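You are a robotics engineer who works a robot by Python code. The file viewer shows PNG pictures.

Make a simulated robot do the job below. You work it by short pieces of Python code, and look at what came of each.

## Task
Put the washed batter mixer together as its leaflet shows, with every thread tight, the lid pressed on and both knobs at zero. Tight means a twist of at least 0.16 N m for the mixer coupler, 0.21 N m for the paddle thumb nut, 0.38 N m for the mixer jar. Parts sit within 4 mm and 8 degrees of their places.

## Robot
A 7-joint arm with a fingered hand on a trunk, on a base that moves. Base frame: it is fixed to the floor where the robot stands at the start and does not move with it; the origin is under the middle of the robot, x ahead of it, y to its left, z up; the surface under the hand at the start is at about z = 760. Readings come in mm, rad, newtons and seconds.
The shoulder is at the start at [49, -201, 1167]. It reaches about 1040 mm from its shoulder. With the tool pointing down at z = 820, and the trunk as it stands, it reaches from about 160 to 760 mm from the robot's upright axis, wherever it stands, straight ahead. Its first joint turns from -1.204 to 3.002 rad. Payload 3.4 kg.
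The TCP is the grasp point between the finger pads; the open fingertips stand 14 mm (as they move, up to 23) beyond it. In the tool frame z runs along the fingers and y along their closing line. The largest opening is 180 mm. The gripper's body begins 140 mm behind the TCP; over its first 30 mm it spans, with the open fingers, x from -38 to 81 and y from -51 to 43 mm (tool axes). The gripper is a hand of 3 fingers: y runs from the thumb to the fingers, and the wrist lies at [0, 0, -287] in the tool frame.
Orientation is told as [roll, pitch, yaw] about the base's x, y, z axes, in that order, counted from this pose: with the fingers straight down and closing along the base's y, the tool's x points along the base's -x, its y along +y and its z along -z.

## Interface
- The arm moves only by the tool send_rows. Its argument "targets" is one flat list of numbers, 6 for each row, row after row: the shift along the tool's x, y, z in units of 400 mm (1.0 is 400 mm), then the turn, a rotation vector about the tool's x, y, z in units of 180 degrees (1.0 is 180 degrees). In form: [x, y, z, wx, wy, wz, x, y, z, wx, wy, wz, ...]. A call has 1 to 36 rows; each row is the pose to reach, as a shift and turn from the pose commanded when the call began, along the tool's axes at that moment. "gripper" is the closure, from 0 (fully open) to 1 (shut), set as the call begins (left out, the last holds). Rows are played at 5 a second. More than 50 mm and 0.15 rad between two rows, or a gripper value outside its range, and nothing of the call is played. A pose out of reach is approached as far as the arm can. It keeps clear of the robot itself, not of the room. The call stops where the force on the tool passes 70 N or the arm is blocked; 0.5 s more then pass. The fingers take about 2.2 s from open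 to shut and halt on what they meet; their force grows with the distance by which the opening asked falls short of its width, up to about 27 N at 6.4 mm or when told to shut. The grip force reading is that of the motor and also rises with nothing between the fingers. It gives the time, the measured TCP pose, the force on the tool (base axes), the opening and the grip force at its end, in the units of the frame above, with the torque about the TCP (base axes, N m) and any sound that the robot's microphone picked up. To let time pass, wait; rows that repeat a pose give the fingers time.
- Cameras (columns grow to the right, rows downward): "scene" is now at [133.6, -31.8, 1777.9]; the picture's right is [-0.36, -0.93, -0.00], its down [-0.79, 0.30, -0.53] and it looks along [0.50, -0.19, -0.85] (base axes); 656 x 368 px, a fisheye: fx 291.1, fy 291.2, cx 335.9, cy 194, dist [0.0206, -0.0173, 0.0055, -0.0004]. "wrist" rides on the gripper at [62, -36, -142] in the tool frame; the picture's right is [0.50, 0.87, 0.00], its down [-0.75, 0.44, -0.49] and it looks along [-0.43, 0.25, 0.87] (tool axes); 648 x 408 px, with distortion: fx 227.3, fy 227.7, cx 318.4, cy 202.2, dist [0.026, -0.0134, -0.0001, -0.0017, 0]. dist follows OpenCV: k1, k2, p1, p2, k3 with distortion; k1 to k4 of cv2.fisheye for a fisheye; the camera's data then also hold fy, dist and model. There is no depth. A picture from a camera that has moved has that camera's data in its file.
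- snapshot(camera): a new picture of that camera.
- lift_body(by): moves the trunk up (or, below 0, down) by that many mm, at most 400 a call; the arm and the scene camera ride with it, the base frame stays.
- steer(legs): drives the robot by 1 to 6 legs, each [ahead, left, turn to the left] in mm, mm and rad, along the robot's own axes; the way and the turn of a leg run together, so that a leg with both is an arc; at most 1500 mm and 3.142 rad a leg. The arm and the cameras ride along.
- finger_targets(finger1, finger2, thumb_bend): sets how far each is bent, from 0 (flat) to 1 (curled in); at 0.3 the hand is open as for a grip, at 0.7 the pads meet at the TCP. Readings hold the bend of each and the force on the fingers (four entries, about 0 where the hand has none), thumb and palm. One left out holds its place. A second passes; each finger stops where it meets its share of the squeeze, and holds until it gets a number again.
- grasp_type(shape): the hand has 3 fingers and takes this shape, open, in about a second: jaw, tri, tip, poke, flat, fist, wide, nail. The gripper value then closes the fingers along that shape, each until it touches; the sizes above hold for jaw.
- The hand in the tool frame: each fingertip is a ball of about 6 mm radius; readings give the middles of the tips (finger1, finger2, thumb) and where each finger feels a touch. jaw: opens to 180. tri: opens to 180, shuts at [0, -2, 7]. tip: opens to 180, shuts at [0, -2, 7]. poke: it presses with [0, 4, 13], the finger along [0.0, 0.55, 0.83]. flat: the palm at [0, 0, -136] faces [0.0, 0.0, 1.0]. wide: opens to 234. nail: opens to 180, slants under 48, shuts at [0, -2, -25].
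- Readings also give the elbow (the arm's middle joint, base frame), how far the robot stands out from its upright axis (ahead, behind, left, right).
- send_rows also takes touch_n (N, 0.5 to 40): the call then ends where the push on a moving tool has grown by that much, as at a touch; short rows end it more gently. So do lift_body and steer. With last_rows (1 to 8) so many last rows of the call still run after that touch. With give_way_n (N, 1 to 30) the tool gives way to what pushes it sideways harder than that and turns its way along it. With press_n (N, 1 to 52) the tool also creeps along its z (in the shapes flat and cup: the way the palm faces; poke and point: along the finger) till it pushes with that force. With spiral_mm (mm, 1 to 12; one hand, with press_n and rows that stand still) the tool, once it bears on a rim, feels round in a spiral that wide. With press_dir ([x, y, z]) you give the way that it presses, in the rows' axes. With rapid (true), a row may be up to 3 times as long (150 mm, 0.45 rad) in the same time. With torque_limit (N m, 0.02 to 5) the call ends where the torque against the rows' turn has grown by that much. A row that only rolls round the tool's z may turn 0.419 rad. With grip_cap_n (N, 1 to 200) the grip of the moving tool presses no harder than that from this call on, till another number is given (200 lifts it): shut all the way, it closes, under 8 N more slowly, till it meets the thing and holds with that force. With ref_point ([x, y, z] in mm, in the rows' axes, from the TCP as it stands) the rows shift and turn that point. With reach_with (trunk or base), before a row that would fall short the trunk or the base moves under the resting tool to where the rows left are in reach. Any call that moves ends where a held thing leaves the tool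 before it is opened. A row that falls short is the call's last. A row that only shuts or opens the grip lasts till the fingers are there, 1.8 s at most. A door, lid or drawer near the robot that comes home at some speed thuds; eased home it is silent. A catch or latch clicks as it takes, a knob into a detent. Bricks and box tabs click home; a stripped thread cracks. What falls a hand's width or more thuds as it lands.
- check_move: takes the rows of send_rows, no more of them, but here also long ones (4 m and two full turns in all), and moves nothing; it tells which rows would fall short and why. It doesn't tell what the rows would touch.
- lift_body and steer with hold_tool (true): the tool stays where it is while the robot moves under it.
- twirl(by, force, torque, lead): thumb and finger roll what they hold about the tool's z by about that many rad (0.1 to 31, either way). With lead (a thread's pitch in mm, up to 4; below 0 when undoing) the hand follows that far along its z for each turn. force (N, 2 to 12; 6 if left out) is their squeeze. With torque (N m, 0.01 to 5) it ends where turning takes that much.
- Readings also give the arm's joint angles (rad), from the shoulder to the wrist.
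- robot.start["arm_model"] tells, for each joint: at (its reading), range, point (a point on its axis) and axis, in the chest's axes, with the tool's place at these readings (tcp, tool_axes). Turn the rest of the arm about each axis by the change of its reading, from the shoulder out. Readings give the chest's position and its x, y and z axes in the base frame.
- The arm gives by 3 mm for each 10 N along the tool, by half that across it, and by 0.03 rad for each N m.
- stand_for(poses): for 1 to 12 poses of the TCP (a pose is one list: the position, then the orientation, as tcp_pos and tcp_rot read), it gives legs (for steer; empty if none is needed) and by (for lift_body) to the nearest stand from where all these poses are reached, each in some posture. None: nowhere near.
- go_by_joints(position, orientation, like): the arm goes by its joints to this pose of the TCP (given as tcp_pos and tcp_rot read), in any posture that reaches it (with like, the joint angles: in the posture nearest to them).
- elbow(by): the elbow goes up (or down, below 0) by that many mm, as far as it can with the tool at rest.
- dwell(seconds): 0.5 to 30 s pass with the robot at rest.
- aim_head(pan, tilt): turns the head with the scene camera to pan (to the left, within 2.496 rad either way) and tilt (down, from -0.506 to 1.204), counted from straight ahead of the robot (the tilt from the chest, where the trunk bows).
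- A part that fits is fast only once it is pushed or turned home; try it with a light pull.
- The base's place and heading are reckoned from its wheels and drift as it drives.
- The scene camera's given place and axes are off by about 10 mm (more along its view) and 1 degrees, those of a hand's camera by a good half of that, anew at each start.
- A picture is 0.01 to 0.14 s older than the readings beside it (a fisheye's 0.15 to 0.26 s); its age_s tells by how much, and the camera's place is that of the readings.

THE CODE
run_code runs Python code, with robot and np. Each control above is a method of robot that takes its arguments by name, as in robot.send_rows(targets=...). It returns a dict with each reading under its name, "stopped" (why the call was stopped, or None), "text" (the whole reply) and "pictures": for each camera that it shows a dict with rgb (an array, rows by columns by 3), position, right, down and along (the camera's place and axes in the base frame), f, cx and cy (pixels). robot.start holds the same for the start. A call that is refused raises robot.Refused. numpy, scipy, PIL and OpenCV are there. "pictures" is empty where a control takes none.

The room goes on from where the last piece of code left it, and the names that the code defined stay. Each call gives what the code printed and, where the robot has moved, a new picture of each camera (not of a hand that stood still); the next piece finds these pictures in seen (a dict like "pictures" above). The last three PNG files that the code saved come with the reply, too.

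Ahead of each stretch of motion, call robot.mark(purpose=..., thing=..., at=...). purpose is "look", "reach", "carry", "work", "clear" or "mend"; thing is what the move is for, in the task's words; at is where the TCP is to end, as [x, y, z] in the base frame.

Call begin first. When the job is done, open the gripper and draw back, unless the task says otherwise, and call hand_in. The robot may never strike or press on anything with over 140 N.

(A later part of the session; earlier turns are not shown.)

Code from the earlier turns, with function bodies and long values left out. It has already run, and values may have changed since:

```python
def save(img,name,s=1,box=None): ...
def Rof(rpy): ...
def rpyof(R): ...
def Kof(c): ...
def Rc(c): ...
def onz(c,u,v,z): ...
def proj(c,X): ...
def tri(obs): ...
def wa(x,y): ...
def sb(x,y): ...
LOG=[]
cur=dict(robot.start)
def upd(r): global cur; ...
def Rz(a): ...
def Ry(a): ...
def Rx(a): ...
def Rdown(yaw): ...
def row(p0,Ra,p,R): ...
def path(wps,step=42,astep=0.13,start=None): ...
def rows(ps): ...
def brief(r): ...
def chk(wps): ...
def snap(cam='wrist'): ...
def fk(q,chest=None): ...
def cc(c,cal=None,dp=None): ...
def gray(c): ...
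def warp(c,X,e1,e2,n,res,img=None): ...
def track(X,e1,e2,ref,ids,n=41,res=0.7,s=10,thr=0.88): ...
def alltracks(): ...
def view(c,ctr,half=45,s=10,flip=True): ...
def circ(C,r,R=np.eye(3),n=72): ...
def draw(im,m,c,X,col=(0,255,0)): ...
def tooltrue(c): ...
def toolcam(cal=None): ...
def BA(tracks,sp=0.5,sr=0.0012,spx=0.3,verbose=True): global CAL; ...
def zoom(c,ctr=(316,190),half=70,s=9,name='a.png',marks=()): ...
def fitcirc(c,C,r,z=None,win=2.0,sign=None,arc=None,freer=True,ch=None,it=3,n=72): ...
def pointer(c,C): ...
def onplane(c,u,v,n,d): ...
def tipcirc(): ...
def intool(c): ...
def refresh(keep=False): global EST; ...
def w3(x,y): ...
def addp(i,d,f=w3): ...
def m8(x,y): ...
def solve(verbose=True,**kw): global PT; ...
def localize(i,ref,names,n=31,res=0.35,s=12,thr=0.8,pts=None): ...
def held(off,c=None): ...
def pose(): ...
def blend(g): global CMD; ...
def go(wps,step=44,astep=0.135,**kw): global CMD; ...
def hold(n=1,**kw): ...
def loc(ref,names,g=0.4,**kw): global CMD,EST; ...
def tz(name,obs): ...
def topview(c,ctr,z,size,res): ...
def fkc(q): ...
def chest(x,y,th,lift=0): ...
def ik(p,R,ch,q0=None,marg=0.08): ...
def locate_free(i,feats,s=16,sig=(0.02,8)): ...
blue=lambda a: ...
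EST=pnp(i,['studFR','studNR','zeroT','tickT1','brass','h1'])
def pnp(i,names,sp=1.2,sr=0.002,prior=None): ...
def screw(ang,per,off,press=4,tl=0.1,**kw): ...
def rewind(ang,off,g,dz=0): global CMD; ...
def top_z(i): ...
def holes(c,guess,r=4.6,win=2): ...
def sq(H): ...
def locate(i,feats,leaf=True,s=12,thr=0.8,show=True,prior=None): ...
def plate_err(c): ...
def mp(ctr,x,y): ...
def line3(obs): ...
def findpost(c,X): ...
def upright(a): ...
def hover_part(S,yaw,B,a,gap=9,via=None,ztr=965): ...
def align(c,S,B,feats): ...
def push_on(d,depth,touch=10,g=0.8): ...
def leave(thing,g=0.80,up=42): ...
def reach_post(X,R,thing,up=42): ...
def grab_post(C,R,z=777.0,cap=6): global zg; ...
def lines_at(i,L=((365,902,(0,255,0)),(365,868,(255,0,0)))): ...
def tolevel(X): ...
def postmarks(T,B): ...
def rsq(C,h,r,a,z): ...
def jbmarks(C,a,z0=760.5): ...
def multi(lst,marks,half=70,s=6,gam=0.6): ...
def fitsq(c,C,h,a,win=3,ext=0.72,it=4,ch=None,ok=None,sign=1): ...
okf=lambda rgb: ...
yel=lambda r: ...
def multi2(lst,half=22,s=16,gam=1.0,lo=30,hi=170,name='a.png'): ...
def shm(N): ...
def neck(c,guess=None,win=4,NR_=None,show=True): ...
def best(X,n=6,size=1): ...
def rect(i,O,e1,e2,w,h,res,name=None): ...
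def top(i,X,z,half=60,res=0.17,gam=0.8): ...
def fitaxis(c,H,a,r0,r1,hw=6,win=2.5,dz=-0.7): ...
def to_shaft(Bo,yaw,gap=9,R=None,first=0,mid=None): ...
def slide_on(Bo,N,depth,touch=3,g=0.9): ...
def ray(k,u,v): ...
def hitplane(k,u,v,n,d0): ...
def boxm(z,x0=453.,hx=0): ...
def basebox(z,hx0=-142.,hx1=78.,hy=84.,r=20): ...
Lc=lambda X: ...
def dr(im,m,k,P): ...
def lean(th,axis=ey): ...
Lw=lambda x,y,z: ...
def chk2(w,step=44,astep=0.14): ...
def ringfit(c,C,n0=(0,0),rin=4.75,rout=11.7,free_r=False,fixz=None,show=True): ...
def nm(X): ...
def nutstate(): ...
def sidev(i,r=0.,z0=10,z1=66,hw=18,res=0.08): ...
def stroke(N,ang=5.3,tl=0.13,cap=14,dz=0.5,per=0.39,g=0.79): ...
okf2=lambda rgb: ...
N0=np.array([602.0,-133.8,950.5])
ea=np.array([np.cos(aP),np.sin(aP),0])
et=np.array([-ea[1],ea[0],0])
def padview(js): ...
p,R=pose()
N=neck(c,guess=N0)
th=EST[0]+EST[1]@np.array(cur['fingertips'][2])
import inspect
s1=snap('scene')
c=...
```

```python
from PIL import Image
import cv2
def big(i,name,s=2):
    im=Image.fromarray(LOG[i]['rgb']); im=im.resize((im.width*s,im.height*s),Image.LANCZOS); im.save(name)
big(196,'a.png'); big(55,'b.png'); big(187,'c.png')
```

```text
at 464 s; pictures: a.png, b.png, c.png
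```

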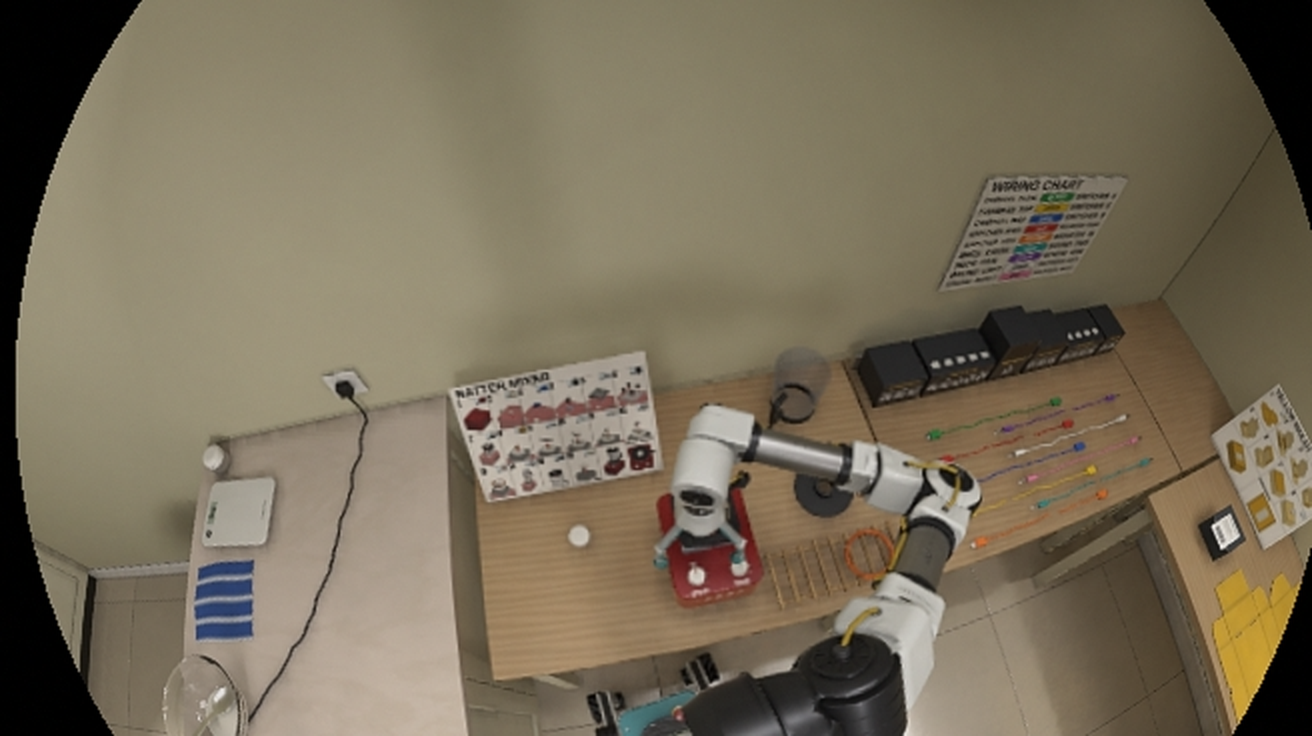

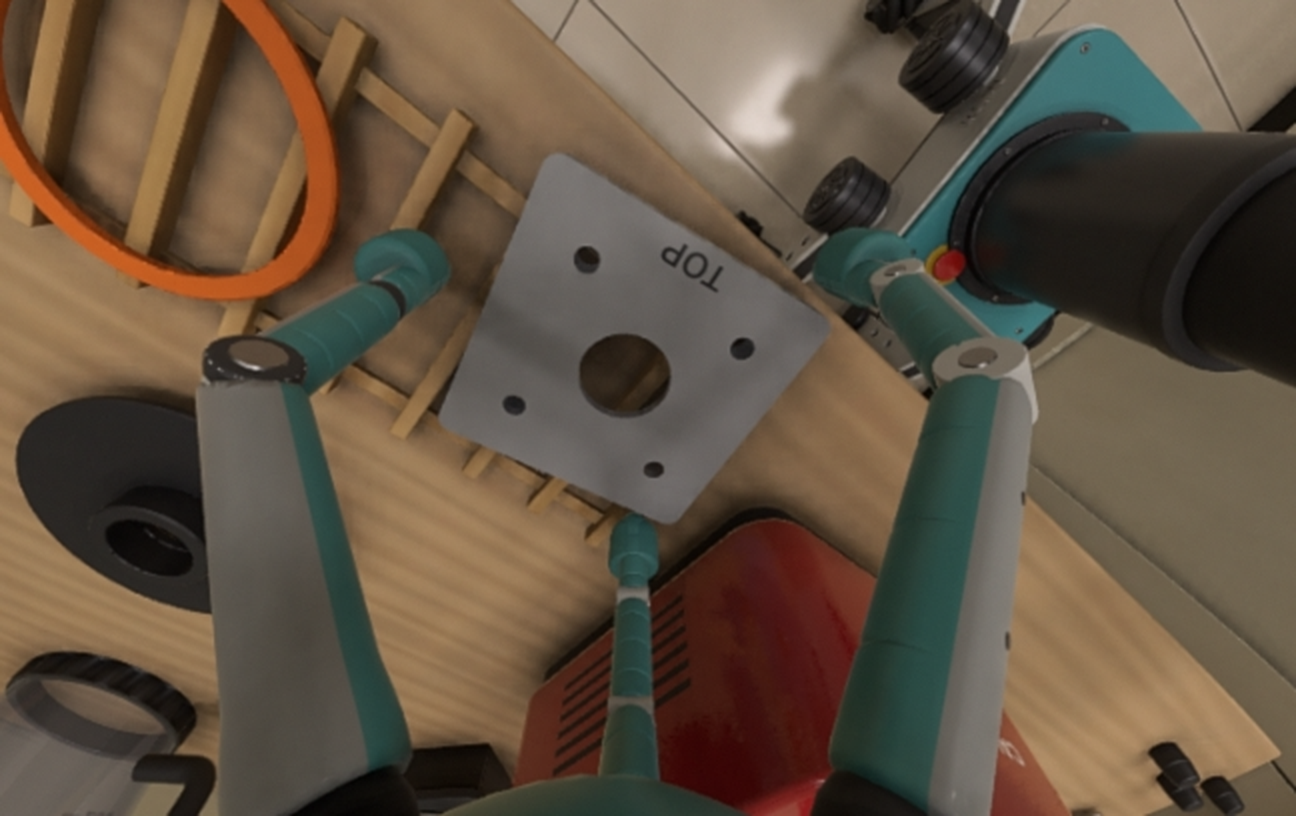

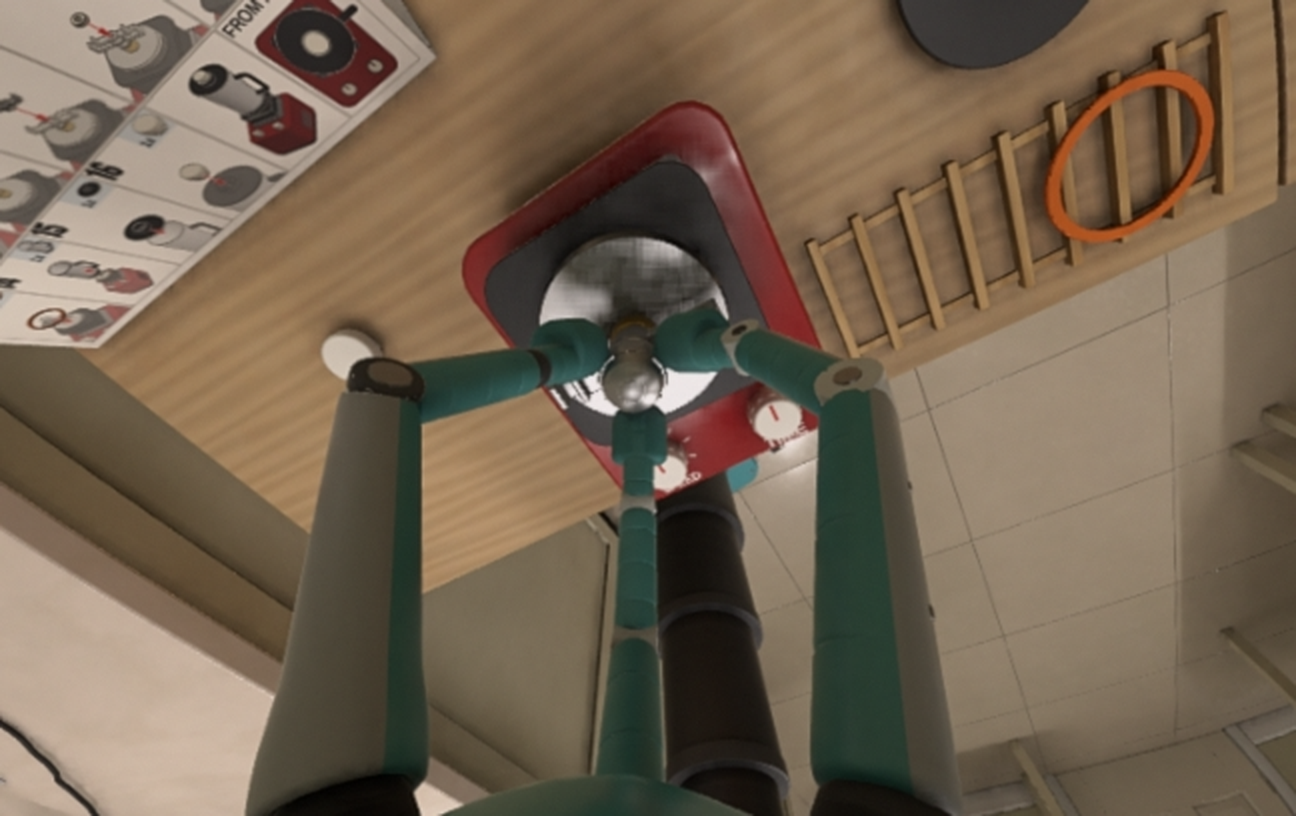

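```python
G0=np.array([523,-487,779.])
def vis(X):
    out=[]
    for i,c in enumerate(LOG):
        if c.get('cam')!='wrist': continue
        try:
            p=proj(cc(c),X)
        except Exception as e: continue
        p=np.ravel(p)
        if 20<p[0]<628 and 20<p[1]<388 and (X-np.array(c['position']))@np.array(c['along'])>0:
            u,v=int(p[0]),int(p[1])
            out.append((i,int(np.linalg.norm(X-np.array(c['position']))),u,v))
    return out
print(vis(G0))
r=top(187,G0,779,half=100,res=0.4); print(type(r), getattr(r,'shape',None), getattr(r,'size',None))
```

```text
[(32, 497, 615, 77), (34, 707, 596, 249), (35, 707, 594, 249), (36, 485, 86, 185), (37, 476, 74, 190), (38, 464, 601, 131), (41, 484, 105, 230), (42, 483, 105, 231), (46, 487, 122, 248), (47, 486, 122, 248), (49, 478, 546, 218), (50, 478, 545, 220), (51, 473, 567, 196), (52, 471, 567, 193), (53, 497, 541, 181), (54, 265, 161, 73), (55, 211, 80, 73), (56, 211, 80, 73), (57, 257, 172, 83), (74, 513, 585, 174), (75, 506, 599, 182), (76, 506, 600, 182), (77, 506, 598, 181), (82, 362, 363, 117), (83, 362, 360, 123), (88, 390, 349, 20), (133, 586, 269, 370), (134, 480, 226, 369), (162, 547, 207, 258), (163, 531, 200, 265), (164, 531, 200, 265), (165, 569, 160, 212), (169, 541, 130, 174), (170, 534, 124, 177), (173, 535, 128, 188), (174, 535, 129, 188), (177, 534, 129, 187), (178, 533, 129, 188), (181, 533, 130, 191), (182, 534, 129, 191), (185, 537, 137, 199), (186, 536, 138, 200), (187, 509, 560, 83)]
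<class 'numpy.ndarray'> (500, 500, 3) 750000
at 464 s; pictures: none, as the robot has not moved
```

```python
ims=[]
for i in [54,55,57,82,134,187]:
    r=top(i,G0,779,half=90,res=0.4).copy()
    n=r.shape[0]
    cv2.circle(r,(n//2,n//2),int(55/0.4),(0,255,0),1); cv2.circle(r,(n//2,n//2),int(47/0.4),(0,255,0),1)
    cv2.putText(r,str(i),(5,20),cv2.FONT_HERSHEY_SIMPLEX,0.7,(255,255,255),2)
    ims.append(r)
Image.fromarray(np.vstack([np.hstack(ims[:3]),np.hstack(ims[3:])])).save('a.png')
```

```text
at 464 s; pictures: a.png
```

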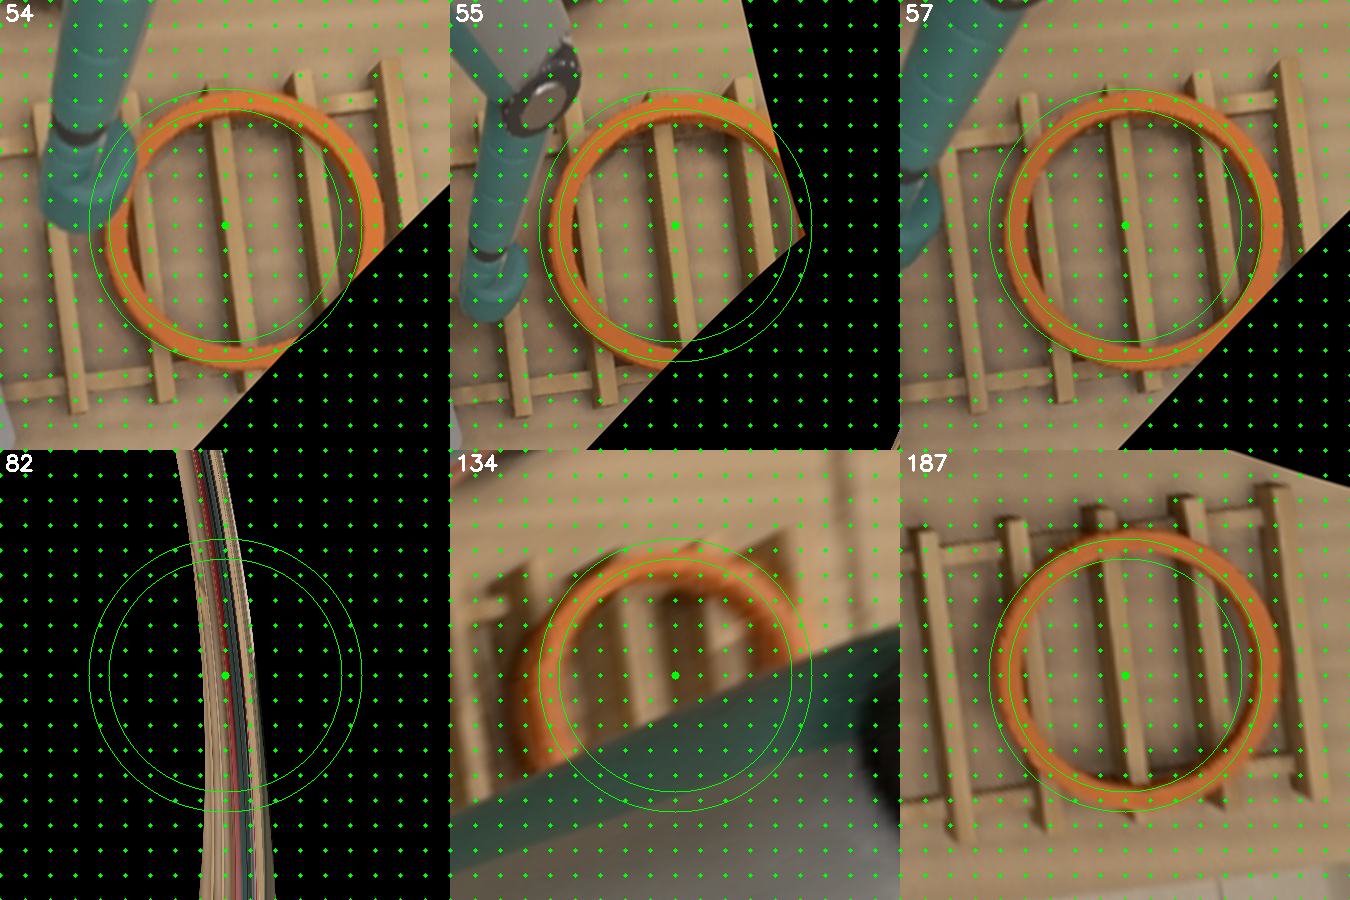

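```python
big(195,'a.png')
Cn=np.array([600.1,-131.4,950.9])
ims=[]
for i in [192,193,194,195]:
    r=top(i,Cn,968,half=75,res=0.25).copy()
    cv2.putText(r,str(i),(5,20),cv2.FONT_HERSHEY_SIMPLEX,0.7,(255,255,255),2)
    ims.append(r)
Image.fromarray(np.vstack([np.hstack(ims[:2]),np.hstack(ims[2:])])).save('b.png')
for i in range(186,196): print(i,LOG[i]['cam'],np.round(LOG[i]['tcp'][0],1) if isinstance(LOG[i]['tcp'],tuple) else LOG[i]['tcp'])
```

```text
186 wrist [ 603.5 -133.8 1002.4]
187 wrist [ 603.1 -134.9  999.9]
188 wrist [ 601.3 -134.6 1000.8]
189 wrist [ 600.9 -135.  1001.2]
190 wrist [ 601.3 -134.7 1001. ]
191 wrist [ 602.4 -134.2 1046.2]
192 wrist [ 551.2 -113.4 1002.3]
193 wrist [ 540.9 -111.7  978.2]
194 wrist [ 535.6 -111.7  979.1]
195 wrist [ 537.6 -110.6  979.4]
at 464 s; pictures: a.png, b.png
```

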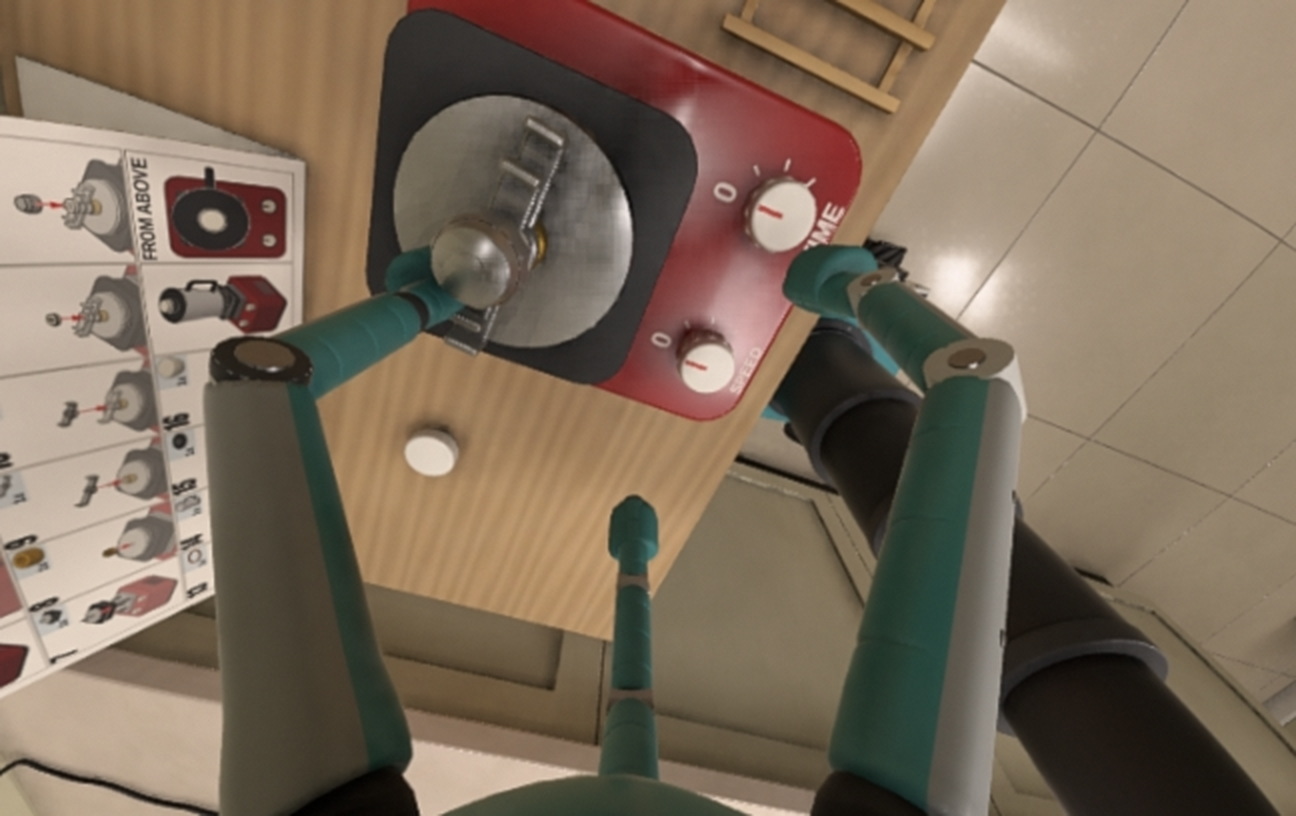

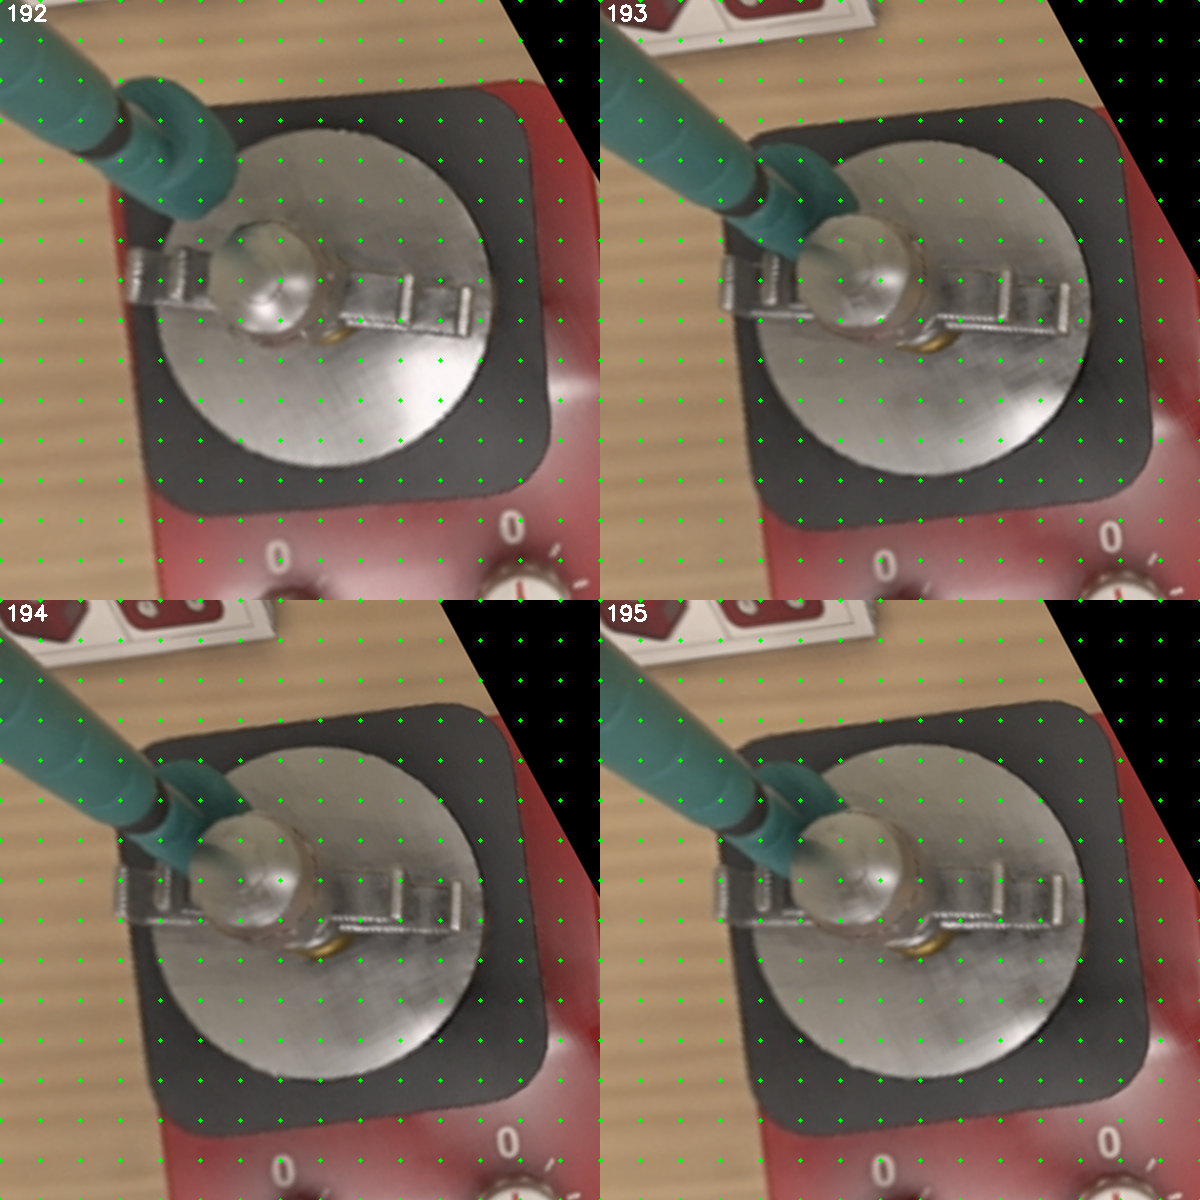

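```python
p,R=pose()
robot.mark(purpose='reach',thing='gasket',at=[524,-494,783])
Rg=Rdown(np.radians(89))
w=[(p+[7,3,3],R,10),(p+[8,4,50],R),(np.array([538,-200,1035.]),Rg),(np.array([530,-340,1000.]),Rg),(np.array([524,-470,900.]),Rg),(np.array([524,-494,850.]),Rg)]
print(chk2(w))
c=go(w,gripper=0.31)
brief(cur)
```

```text
every row is in reach
{'stopped': None, 'text': 'every row is in reach\nfingertips at the last pose, as now bent (base frame): [[484.0, -556.0, 840.0], [486.0, -434.0, 840.0], [592.0, -496.0, 839.0]]', 'every row is in reach': '', 'fingertips at the last pose, as now bent (base frame)': [[484.0, -556.0, 840.0], [486.0, -434.0, 840.0], [592.0, -496.0, 839.0]], 'pictures': {}}
stopped: None | t=468.0 tcp_pos=[520.0, -495.2, 847.5] tcp_rot=[0.007, 0.002, 1.554] force=[0.2, -0.2, -0.3] wrist_torque=[0.0, 0.01, -0.04] finger_gap=124.1 finger_force=0.0 finger forces=[0.0, 0.0, 0.0, 0.1, 0.0, 0.0] joint angles=[0.307, 1.679, -1.22, 1.681, -1.553, 0.661, 0.316]
   > joints allow a turn about the tool's z of: [2.618, -3.316]
pic 197 tool [ 519.15 -495.75  848.87] [0.0089, 0.0024, 1.5545]
   err [-4.85 -1.75 -1.13]
stopped: None | t=468.0 tcp_pos=[520.0, -495.2, 847.5] tcp_rot=[0.007, 0.002, 1.554] force=[0.2, -0.2, -0.3] wrist_torque=[0.0, 0.01, -0.04] finger_gap=124.1 finger_force=0.0 finger forces=[0.0, 0.0, 0.0, 0.1, 0.0, 0.0] joint angles=[0.307, 1.679, -1.22, 1.681, -1.553, 0.661, 0.316]
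   > joints allow a turn about the tool's z of: [2.618, -3.316]
at 468 s; pictures: scene, wrist
```

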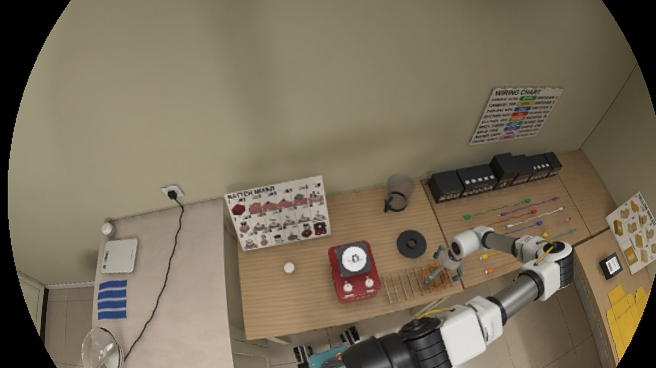

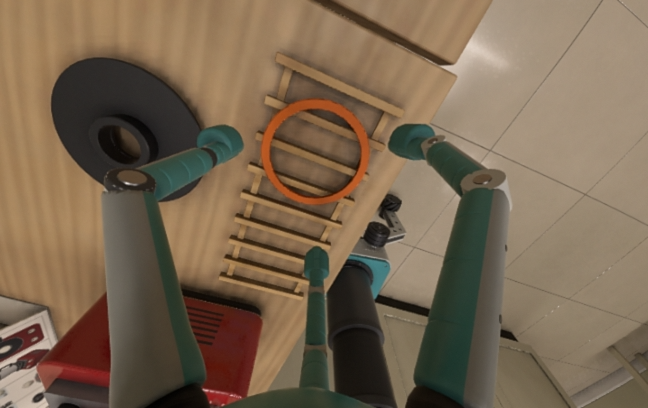

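```python
c=LOG[197]
big(197,'b.png')
G0=np.array([523,-494,778.])
r=top(197,G0,778,half=90,res=0.18).copy()
n=r.shape[0]
for rr in (55,47): cv2.circle(r,(n//2,n//2),int(rr/0.18),(0,255,0),1)
Image.fromarray(r).save('a.png')
try:
    print(fitcirc(c,G0,55,win=5))
except Exception as e: print('ERR',e)
```

```text
(array([ 522.29, -487.76,  778.  ]), np.float64(57.15412658501453), np.float64(1.4134429015954684))
at 468 s; pictures: b.png, a.png
```

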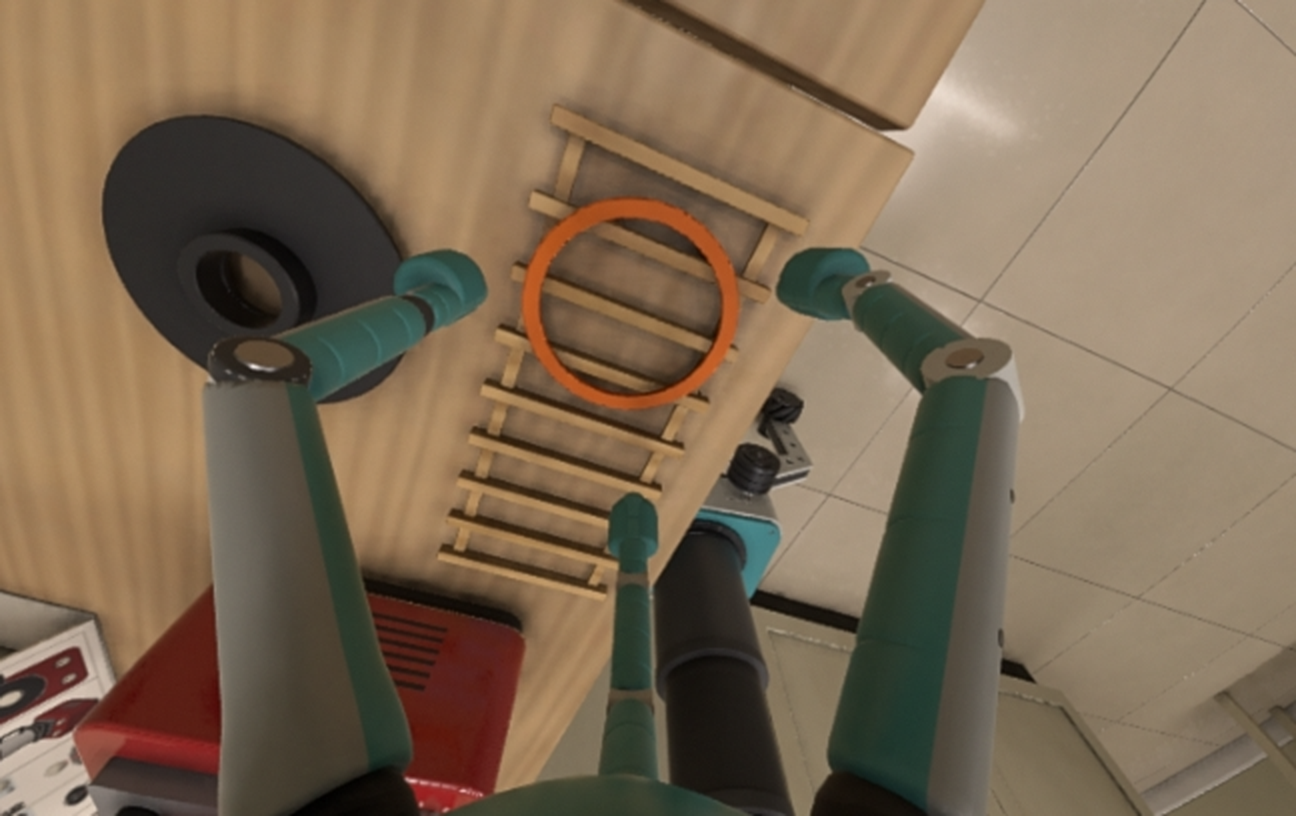

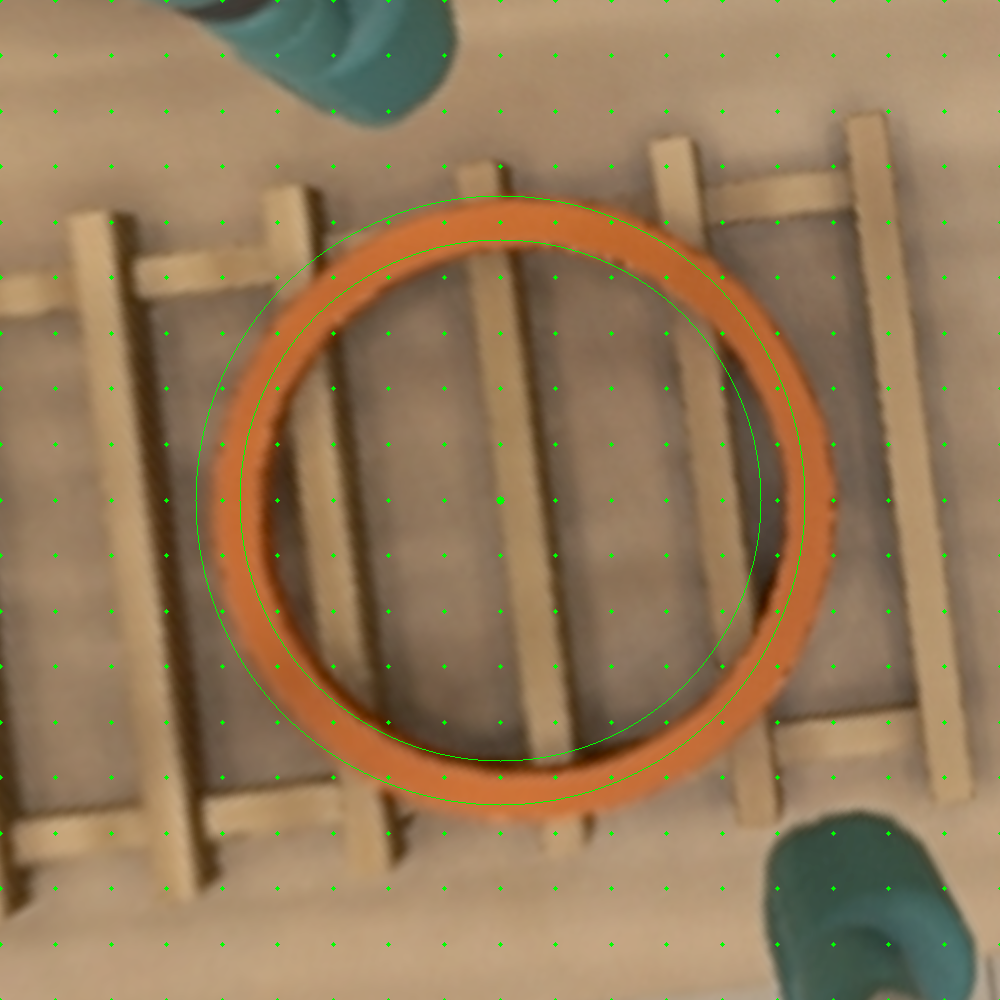

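```python
print(pose()[0], rpyof(pose()[1]))
print(EST if not isinstance(EST,tuple) else (EST[0],rpyof(EST[1])))
```

```text
[ 519.15 -495.75  848.87] [0.01 0.   1.55]
(array([ 519.15, -495.75,  848.87]), array([0.01, 0.  , 1.55]))
at 468 s; pictures: none, as the robot has not moved
```

```python
og=lambda im: im[...,0]-im[...,1]*1.2
C,r,e=fitcirc(LOG[197],[521.6,-498.5,778],55.8,win=2.5,sign=-1,ch=og); print(C,r,e)
Ci,ri,e=fitcirc(LOG[197],[521.6,-498.5,778],47,win=2.5,sign=1,ch=og); print(Ci,ri,e)
GK=C.copy()
Rg=Rdown(np.radians(86))
c=go([(np.array([GK[0],GK[1],800.]),Rg)],gripper=0.328)
```

```text
[ 521.44 -498.25  778.  ] 56.173146347619976 0.12490248804429187
[ 521.73 -498.83  778.  ] 46.60877063002598 0.13261772772920818
stopped: None | t=469.0 tcp_pos=[522.9, -498.0, 799.8] tcp_rot=[-0.003, 0.0, 1.506] force=[-0.3, -1.1, 0.8] wrist_torque=[-0.04, -0.02, -0.03] finger_gap=120.8 finger_force=0.0 finger forces=[0.0, 0.1, 0.1, 0.0, 0.0, 0.1] joint angles=[0.281, 1.574, -1.239, 1.571, -1.576, 0.609, 0.346]
   > joints allow a turn about the tool's z of: [2.618, -3.316]
pic 198 tool [ 522.48 -498.45  798.6 ] [-0.0022, 0.0004, 1.5048]
   err [ 1.03 -0.19 -1.4 ]
at 469 s; pictures: scene, wrist
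```

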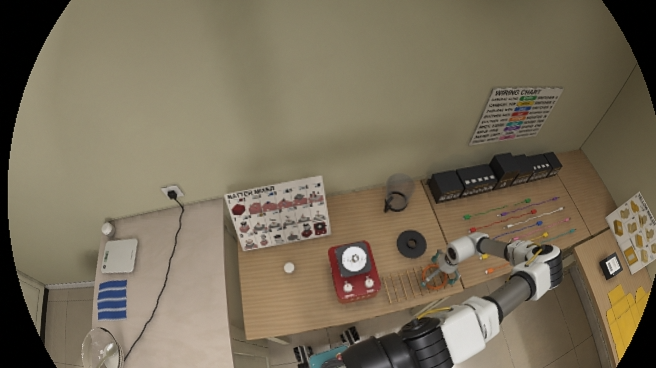

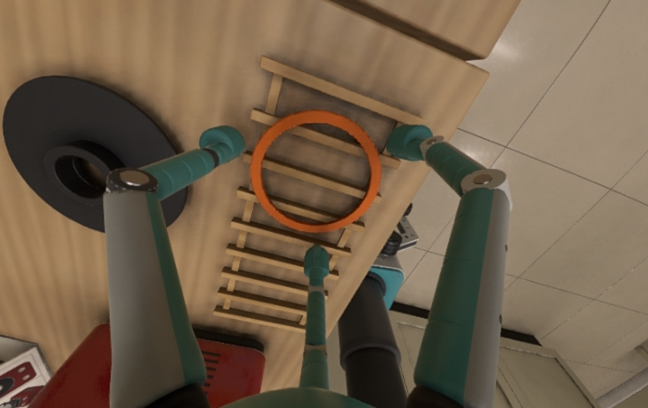

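```python
C,r,e=fitcirc(LOG[198],GK,56,win=2.5,sign=-1,ch=og); print(C,r,e)
Ci,ri,e=fitcirc(LOG[198],GK,46.6,win=2.5,sign=1,ch=og); print(Ci,ri,e)
tp=np.array(cur['fingertips']); W=EST[0]+tp@EST[1].T; print(W, np.linalg.norm(W[:,:2]-C[:2],axis=1))
res=0.18
r=top(198,C,773,half=90,res=res).copy(); n=r.shape[0]
for w_ in W:
    cv2.circle(r,(int(n/2-(w_[1]-C[1])/res),int(n/2-(w_[0]-C[0])/res)),int(7/res),(0,0,255),2)
Image.fromarray(r).save('a.png')
```

```text
[ 522.99 -498.78  778.  ] 55.50779637123667 0.11368356376927627
[ 523.21 -499.44  778.  ] 46.092188996282914 0.15319840654439504
[[ 485.86 -553.86  791.85]
 [ 492.88 -438.57  791.7 ]
 [ 590.05 -502.91  792.15]] [66.42 67.33 67.18]
at 469 s; pictures: a.png
```

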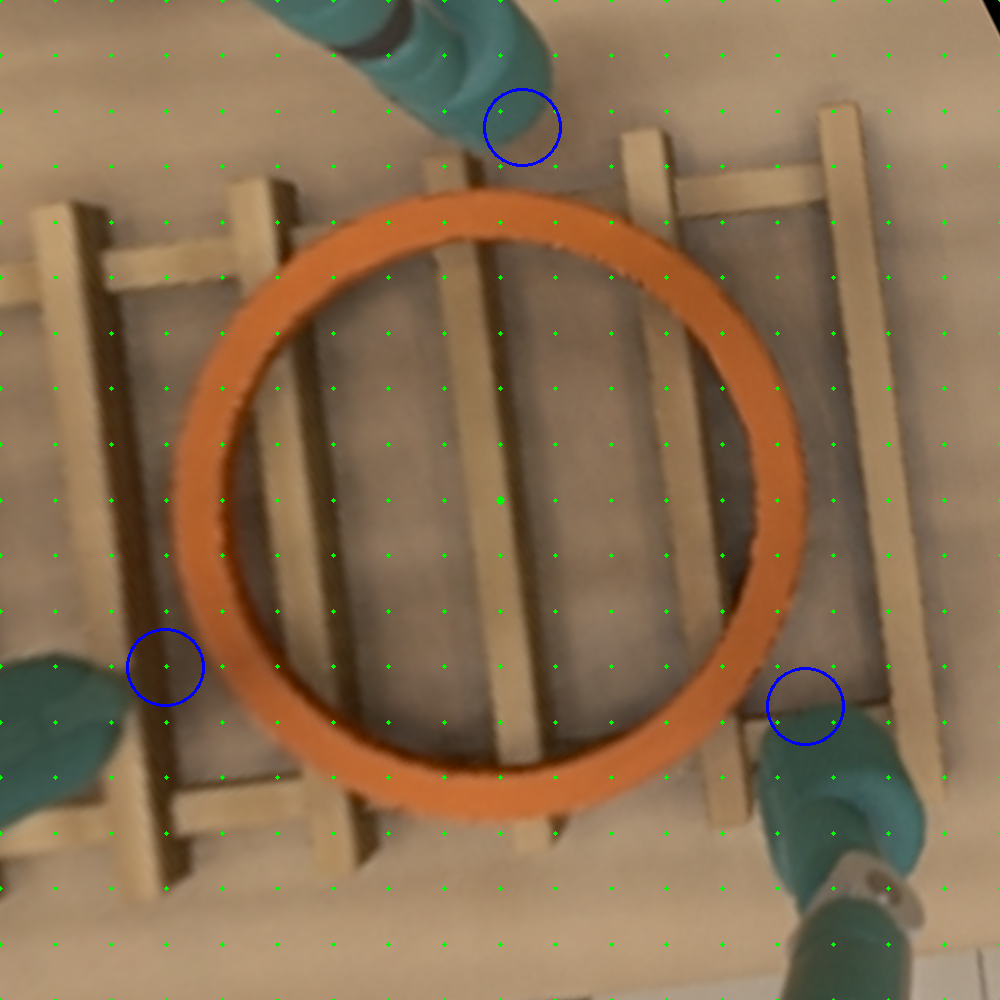

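```python
p,R=pose()
d=np.array([523.0,-499.6,783.2])-EST[0]
c=go([(p+d*[1,1,0.3],R,6),(p+d,R,4)],gripper=0.352,touch_n=2.5)
```

```text
stopped: None | t=470.3 tcp_pos=[522.8, -498.9, 783.3] tcp_rot=[-0.003, -0.002, 1.507] force=[-0.5, 0.5, 0.5] wrist_torque=[0.01, 0.02, -0.03] finger_gap=116.8 finger_force=0.1 finger forces=[0.0, 0.1, 0.1, 0.0, 0.1, 0.0] joint angles=[0.276, 1.538, -1.243, 1.531, -1.58, 0.599, 0.335]
   > joints allow a turn about the tool's z of: [2.618, -3.316]
pic 199 tool [ 524.51 -498.53  782.79] [-0.0025, -0.0013, 1.5051]
   err [ 2.18  0.95 -1.32]
at 470 s; pictures: scene, wrist
```

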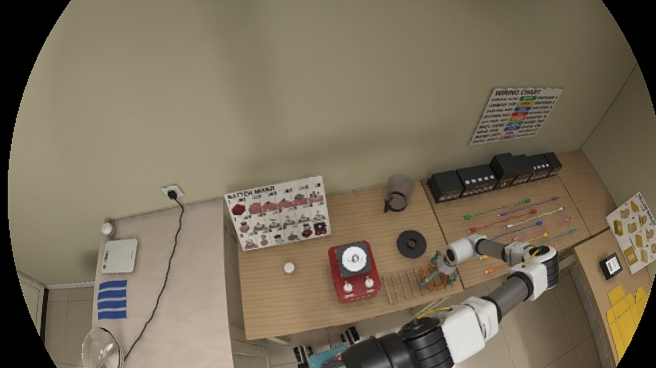

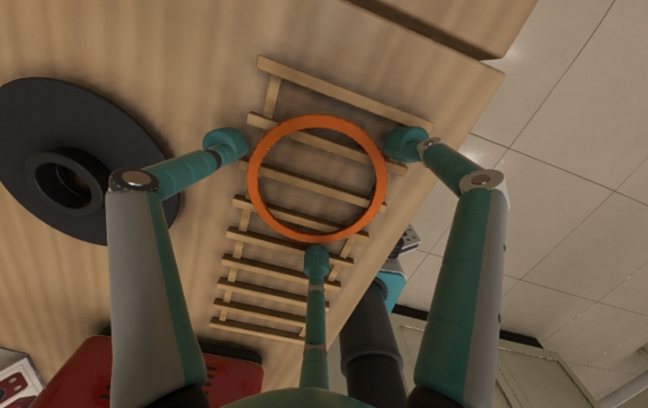

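```python
c=hold(2,gripper=0.44,grip_cap_n=9)
print(cur['touch'],cur['fingertips'])
```

```text
stopped: None | t=471.3 tcp_pos=[522.1, -498.7, 785.2] tcp_rot=[-0.003, 0.0, 1.507] force=[-0.1, -0.8, 2.2] wrist_torque=[0.0, 0.01, -0.01] finger_gap=104.1 finger_force=5.1 finger forces=[3.8, 3.7, 0.1, 0.0, 3.3, 0.0] joint angles=[0.276, 1.539, -1.243, 1.532, -1.578, 0.6, 0.335]
   > mean force: [-0.26, -0.03, 0.76]
   > touch: [[47.8, 27.7, 9.8], [-48.7, 27.9, 10.3], [-0.3, -55.2, 10.6]]
   > joints allow a turn about the tool's z of: [2.618, -3.316]
pic 200 tool [ 524.4  -498.38  785.8 ] [-0.0021, 0.0004, 1.5058]
[[47.8, 27.7, 9.8], [-48.7, 27.9, 10.3], [-0.3, -55.2, 10.6]] [[51.3, 28.6, 6.7], [-51.6, 30.2, 7.0], [-0.1, -58.7, 7.0]]
at 471 s; pictures: scene, wrist
```

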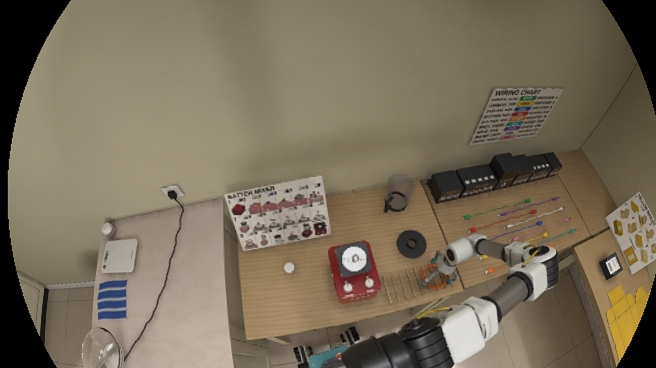

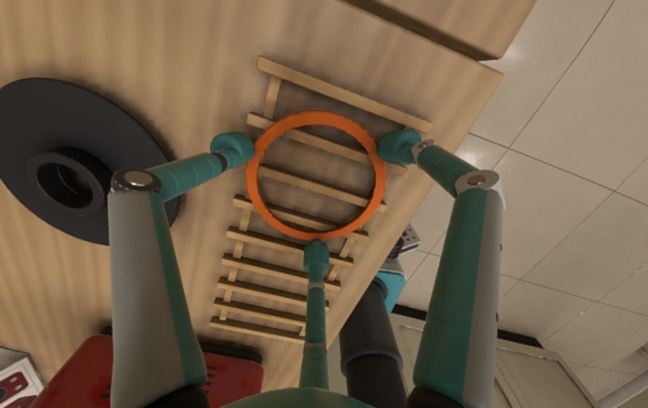

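```python
robot.mark(purpose='mend',thing='gasket',at=[523,-499,780])
p,R=pose(); print(p)
c=go([(p,R),(p+[0,0,-1],R),(p+[0,0,-3.8],R,1.5)],gripper=0.366,touch_n=3)
```

```text
[ 523.09 -499.14  783.65]
stopped: None | t=473.3 tcp_pos=[523.4, -499.2, 780.1] tcp_rot=[-0.003, -0.002, 1.507] force=[0.1, 0.4, 0.0] wrist_torque=[0.02, 0.02, -0.02] finger_gap=112.8 finger_force=0.1 finger forces=[0.1, 0.0, 0.1, 0.0, 0.0, 0.0] joint angles=[0.272, 1.532, -1.244, 1.522, -1.578, 0.595, 0.332]
   > joints allow a turn about the tool's z of: [2.618, -3.316]
pic 201 tool [ 524.44 -498.94  781.56] [-0.0031, -0.0011, 1.5045]
   err [1.35 0.2  1.71]
at 473 s; pictures: scene, wrist
```

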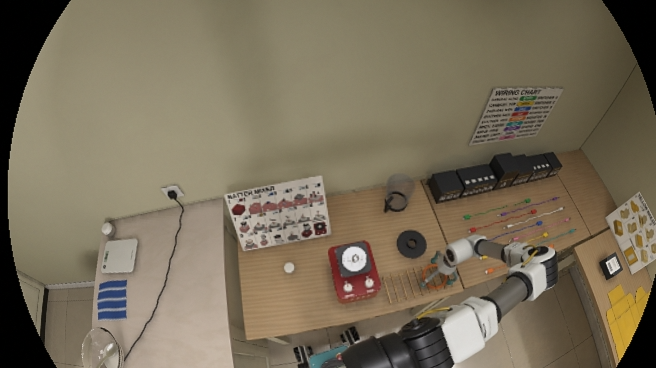

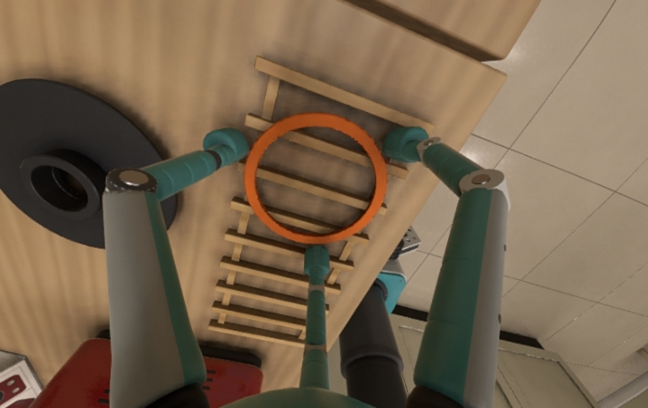

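```python
robot.mark(purpose='reach',thing='gasket',at=[523,-499,779])
p,R=pose(); print(p)
c=go([(p+[0,0,-1.6],R),(p+[0,0,-1.6],R),(p+[0,0,-1.6],R)],gripper=0.44,grip_cap_n=9)
print(cur['touch'],cur['fingertips'])
```

```text
[ 523.56 -499.07  780.45]
stopped: None | t=474.2 tcp_pos=[524.0, -498.8, 778.7] tcp_rot=[-0.003, 0.0, 1.507] force=[-0.3, -0.8, 1.1] wrist_torque=[-0.03, 0.06, 0.02] finger_gap=106.6 finger_force=9.2 finger forces=[8.8, 8.6, 0.0, 0.1, 9.9, 0.1] joint angles=[0.274, 1.527, -1.244, 1.518, -1.58, 0.597, 0.332]
   > mean force: [0.16, -0.66, 1.91]
   > touch: [[49.3, 27.3, 7.4], [-48.9, 29.0, 7.2], [0.0, -55.4, 7.3]]
   > joints allow a turn about the tool's z of: [2.618, -3.316]
pic 202 tool [ 524.69 -498.69  779.24] [-0.0033, -0.001, 1.5056]
   err [1.13 0.38 0.4 ]
[[49.3, 27.3, 7.4], [-48.9, 29.0, 7.2], [0.0, -55.4, 7.3]] [[51.6, 30.2, 6.6], [-51.9, 30.4, 6.7], [-0.1, -60.1, 6.8]]
at 474 s; pictures: scene, wrist
```

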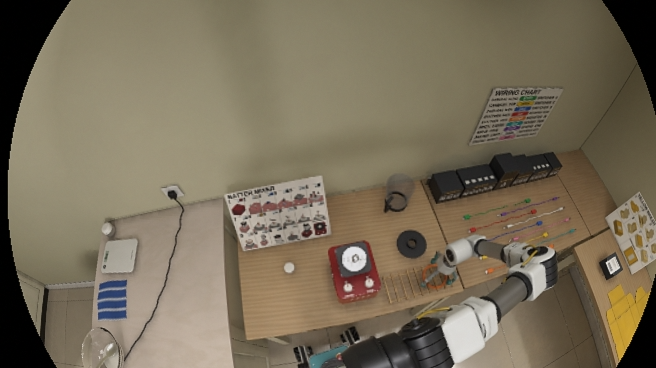

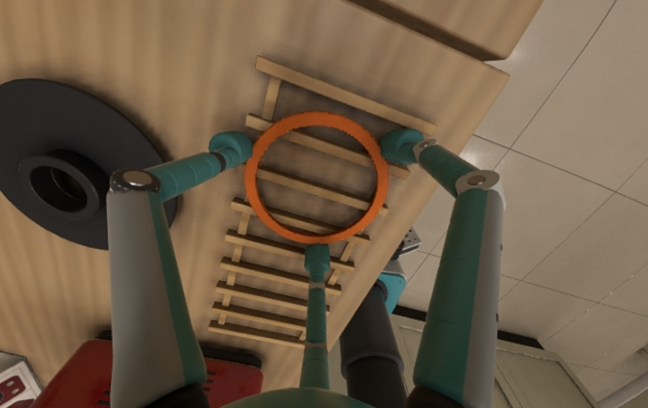

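```python
robot.mark(purpose='carry',thing='gasket',at=[600,-131,951])
p,R=pose()
Rg=Rdown(np.radians(90))
w=[(p+[0,0,16],R,8),(p+[0,3,55],R),(np.array([540,-440,930.]),Rg),(np.array([570,-330,1020.]),Rg),(np.array([595,-200,1042.]),Rg),(np.array([600.1,-140,1038.]),Rg),(np.array([600.1,-131.4,1025.]),Rg),(np.array([600.1,-131.4,1002.]),Rg,20)]
c=go(w)
print(cur['touch'])
Cn=neck(c,guess=[600.1,-131.4,950.9])
```

```text
stopped: None | t=478.5 tcp_pos=[601.1, -131.6, 1001.7] tcp_rot=[-0.001, 0.003, 1.568] force=[-0.8, -0.6, 2.8] wrist_torque=[-0.15, 0.09, 0.0] finger_gap=106.2 finger_force=9.0 finger forces=[7.7, 8.6, 0.0, 0.0, 10.2, 0.0] joint angles=[0.775, 0.969, -0.881, 1.967, -1.967, 1.723, 1.096]
   > touch: [[49.1, 28.2, 5.4], [-48.9, 28.3, 7.0], [0.0, -56.5, 7.0]]
   > joints allow a turn about the tool's z of: [2.094, -4.189]
pic 203 tool [ 600.49 -130.97 1002.16] [0.0001, 0.0023, 1.5691]
   err [0.39 0.43 0.16]
[[49.1, 28.2, 5.4], [-48.9, 28.3, 7.0], [0.0, -56.5, 7.0]]
neck [468.62 -46.75 734.71] n 7 res 0.06842024912756117
at 478 s; pictures: scene, wrist
```

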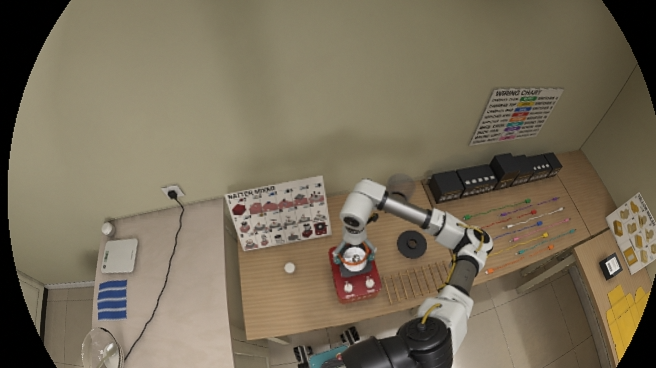

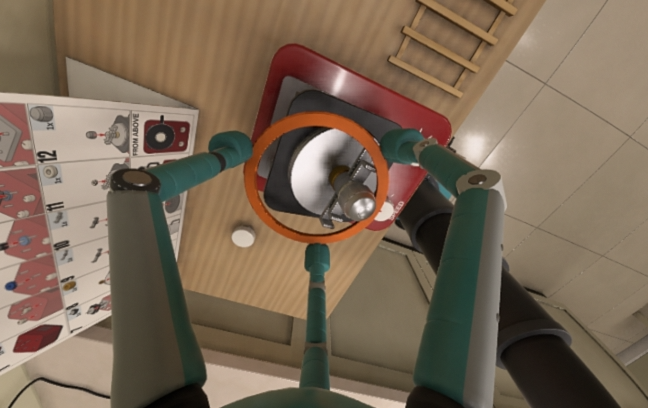

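```python
s=snap('scene')
big(203,'a.png')
def crop(i,ctr,half,s):
    im=Image.fromarray(LOG[i]['rgb']).crop((ctr[0]-half,ctr[1]-half,ctr[0]+half,ctr[1]+half)); return np.array(im.resize((2*half*s,2*half*s),Image.BICUBIC))
Image.fromarray(crop(203,(330,150),110,5)).save('b.png')
Image.fromarray(np.hstack([crop(196,(356,265),45,7),crop(len(LOG)-1,(356,265),45,7)])).save('c.png')
```

```text
pic 204 scene
at 478 s; pictures: a.png, b.png, c.png
```

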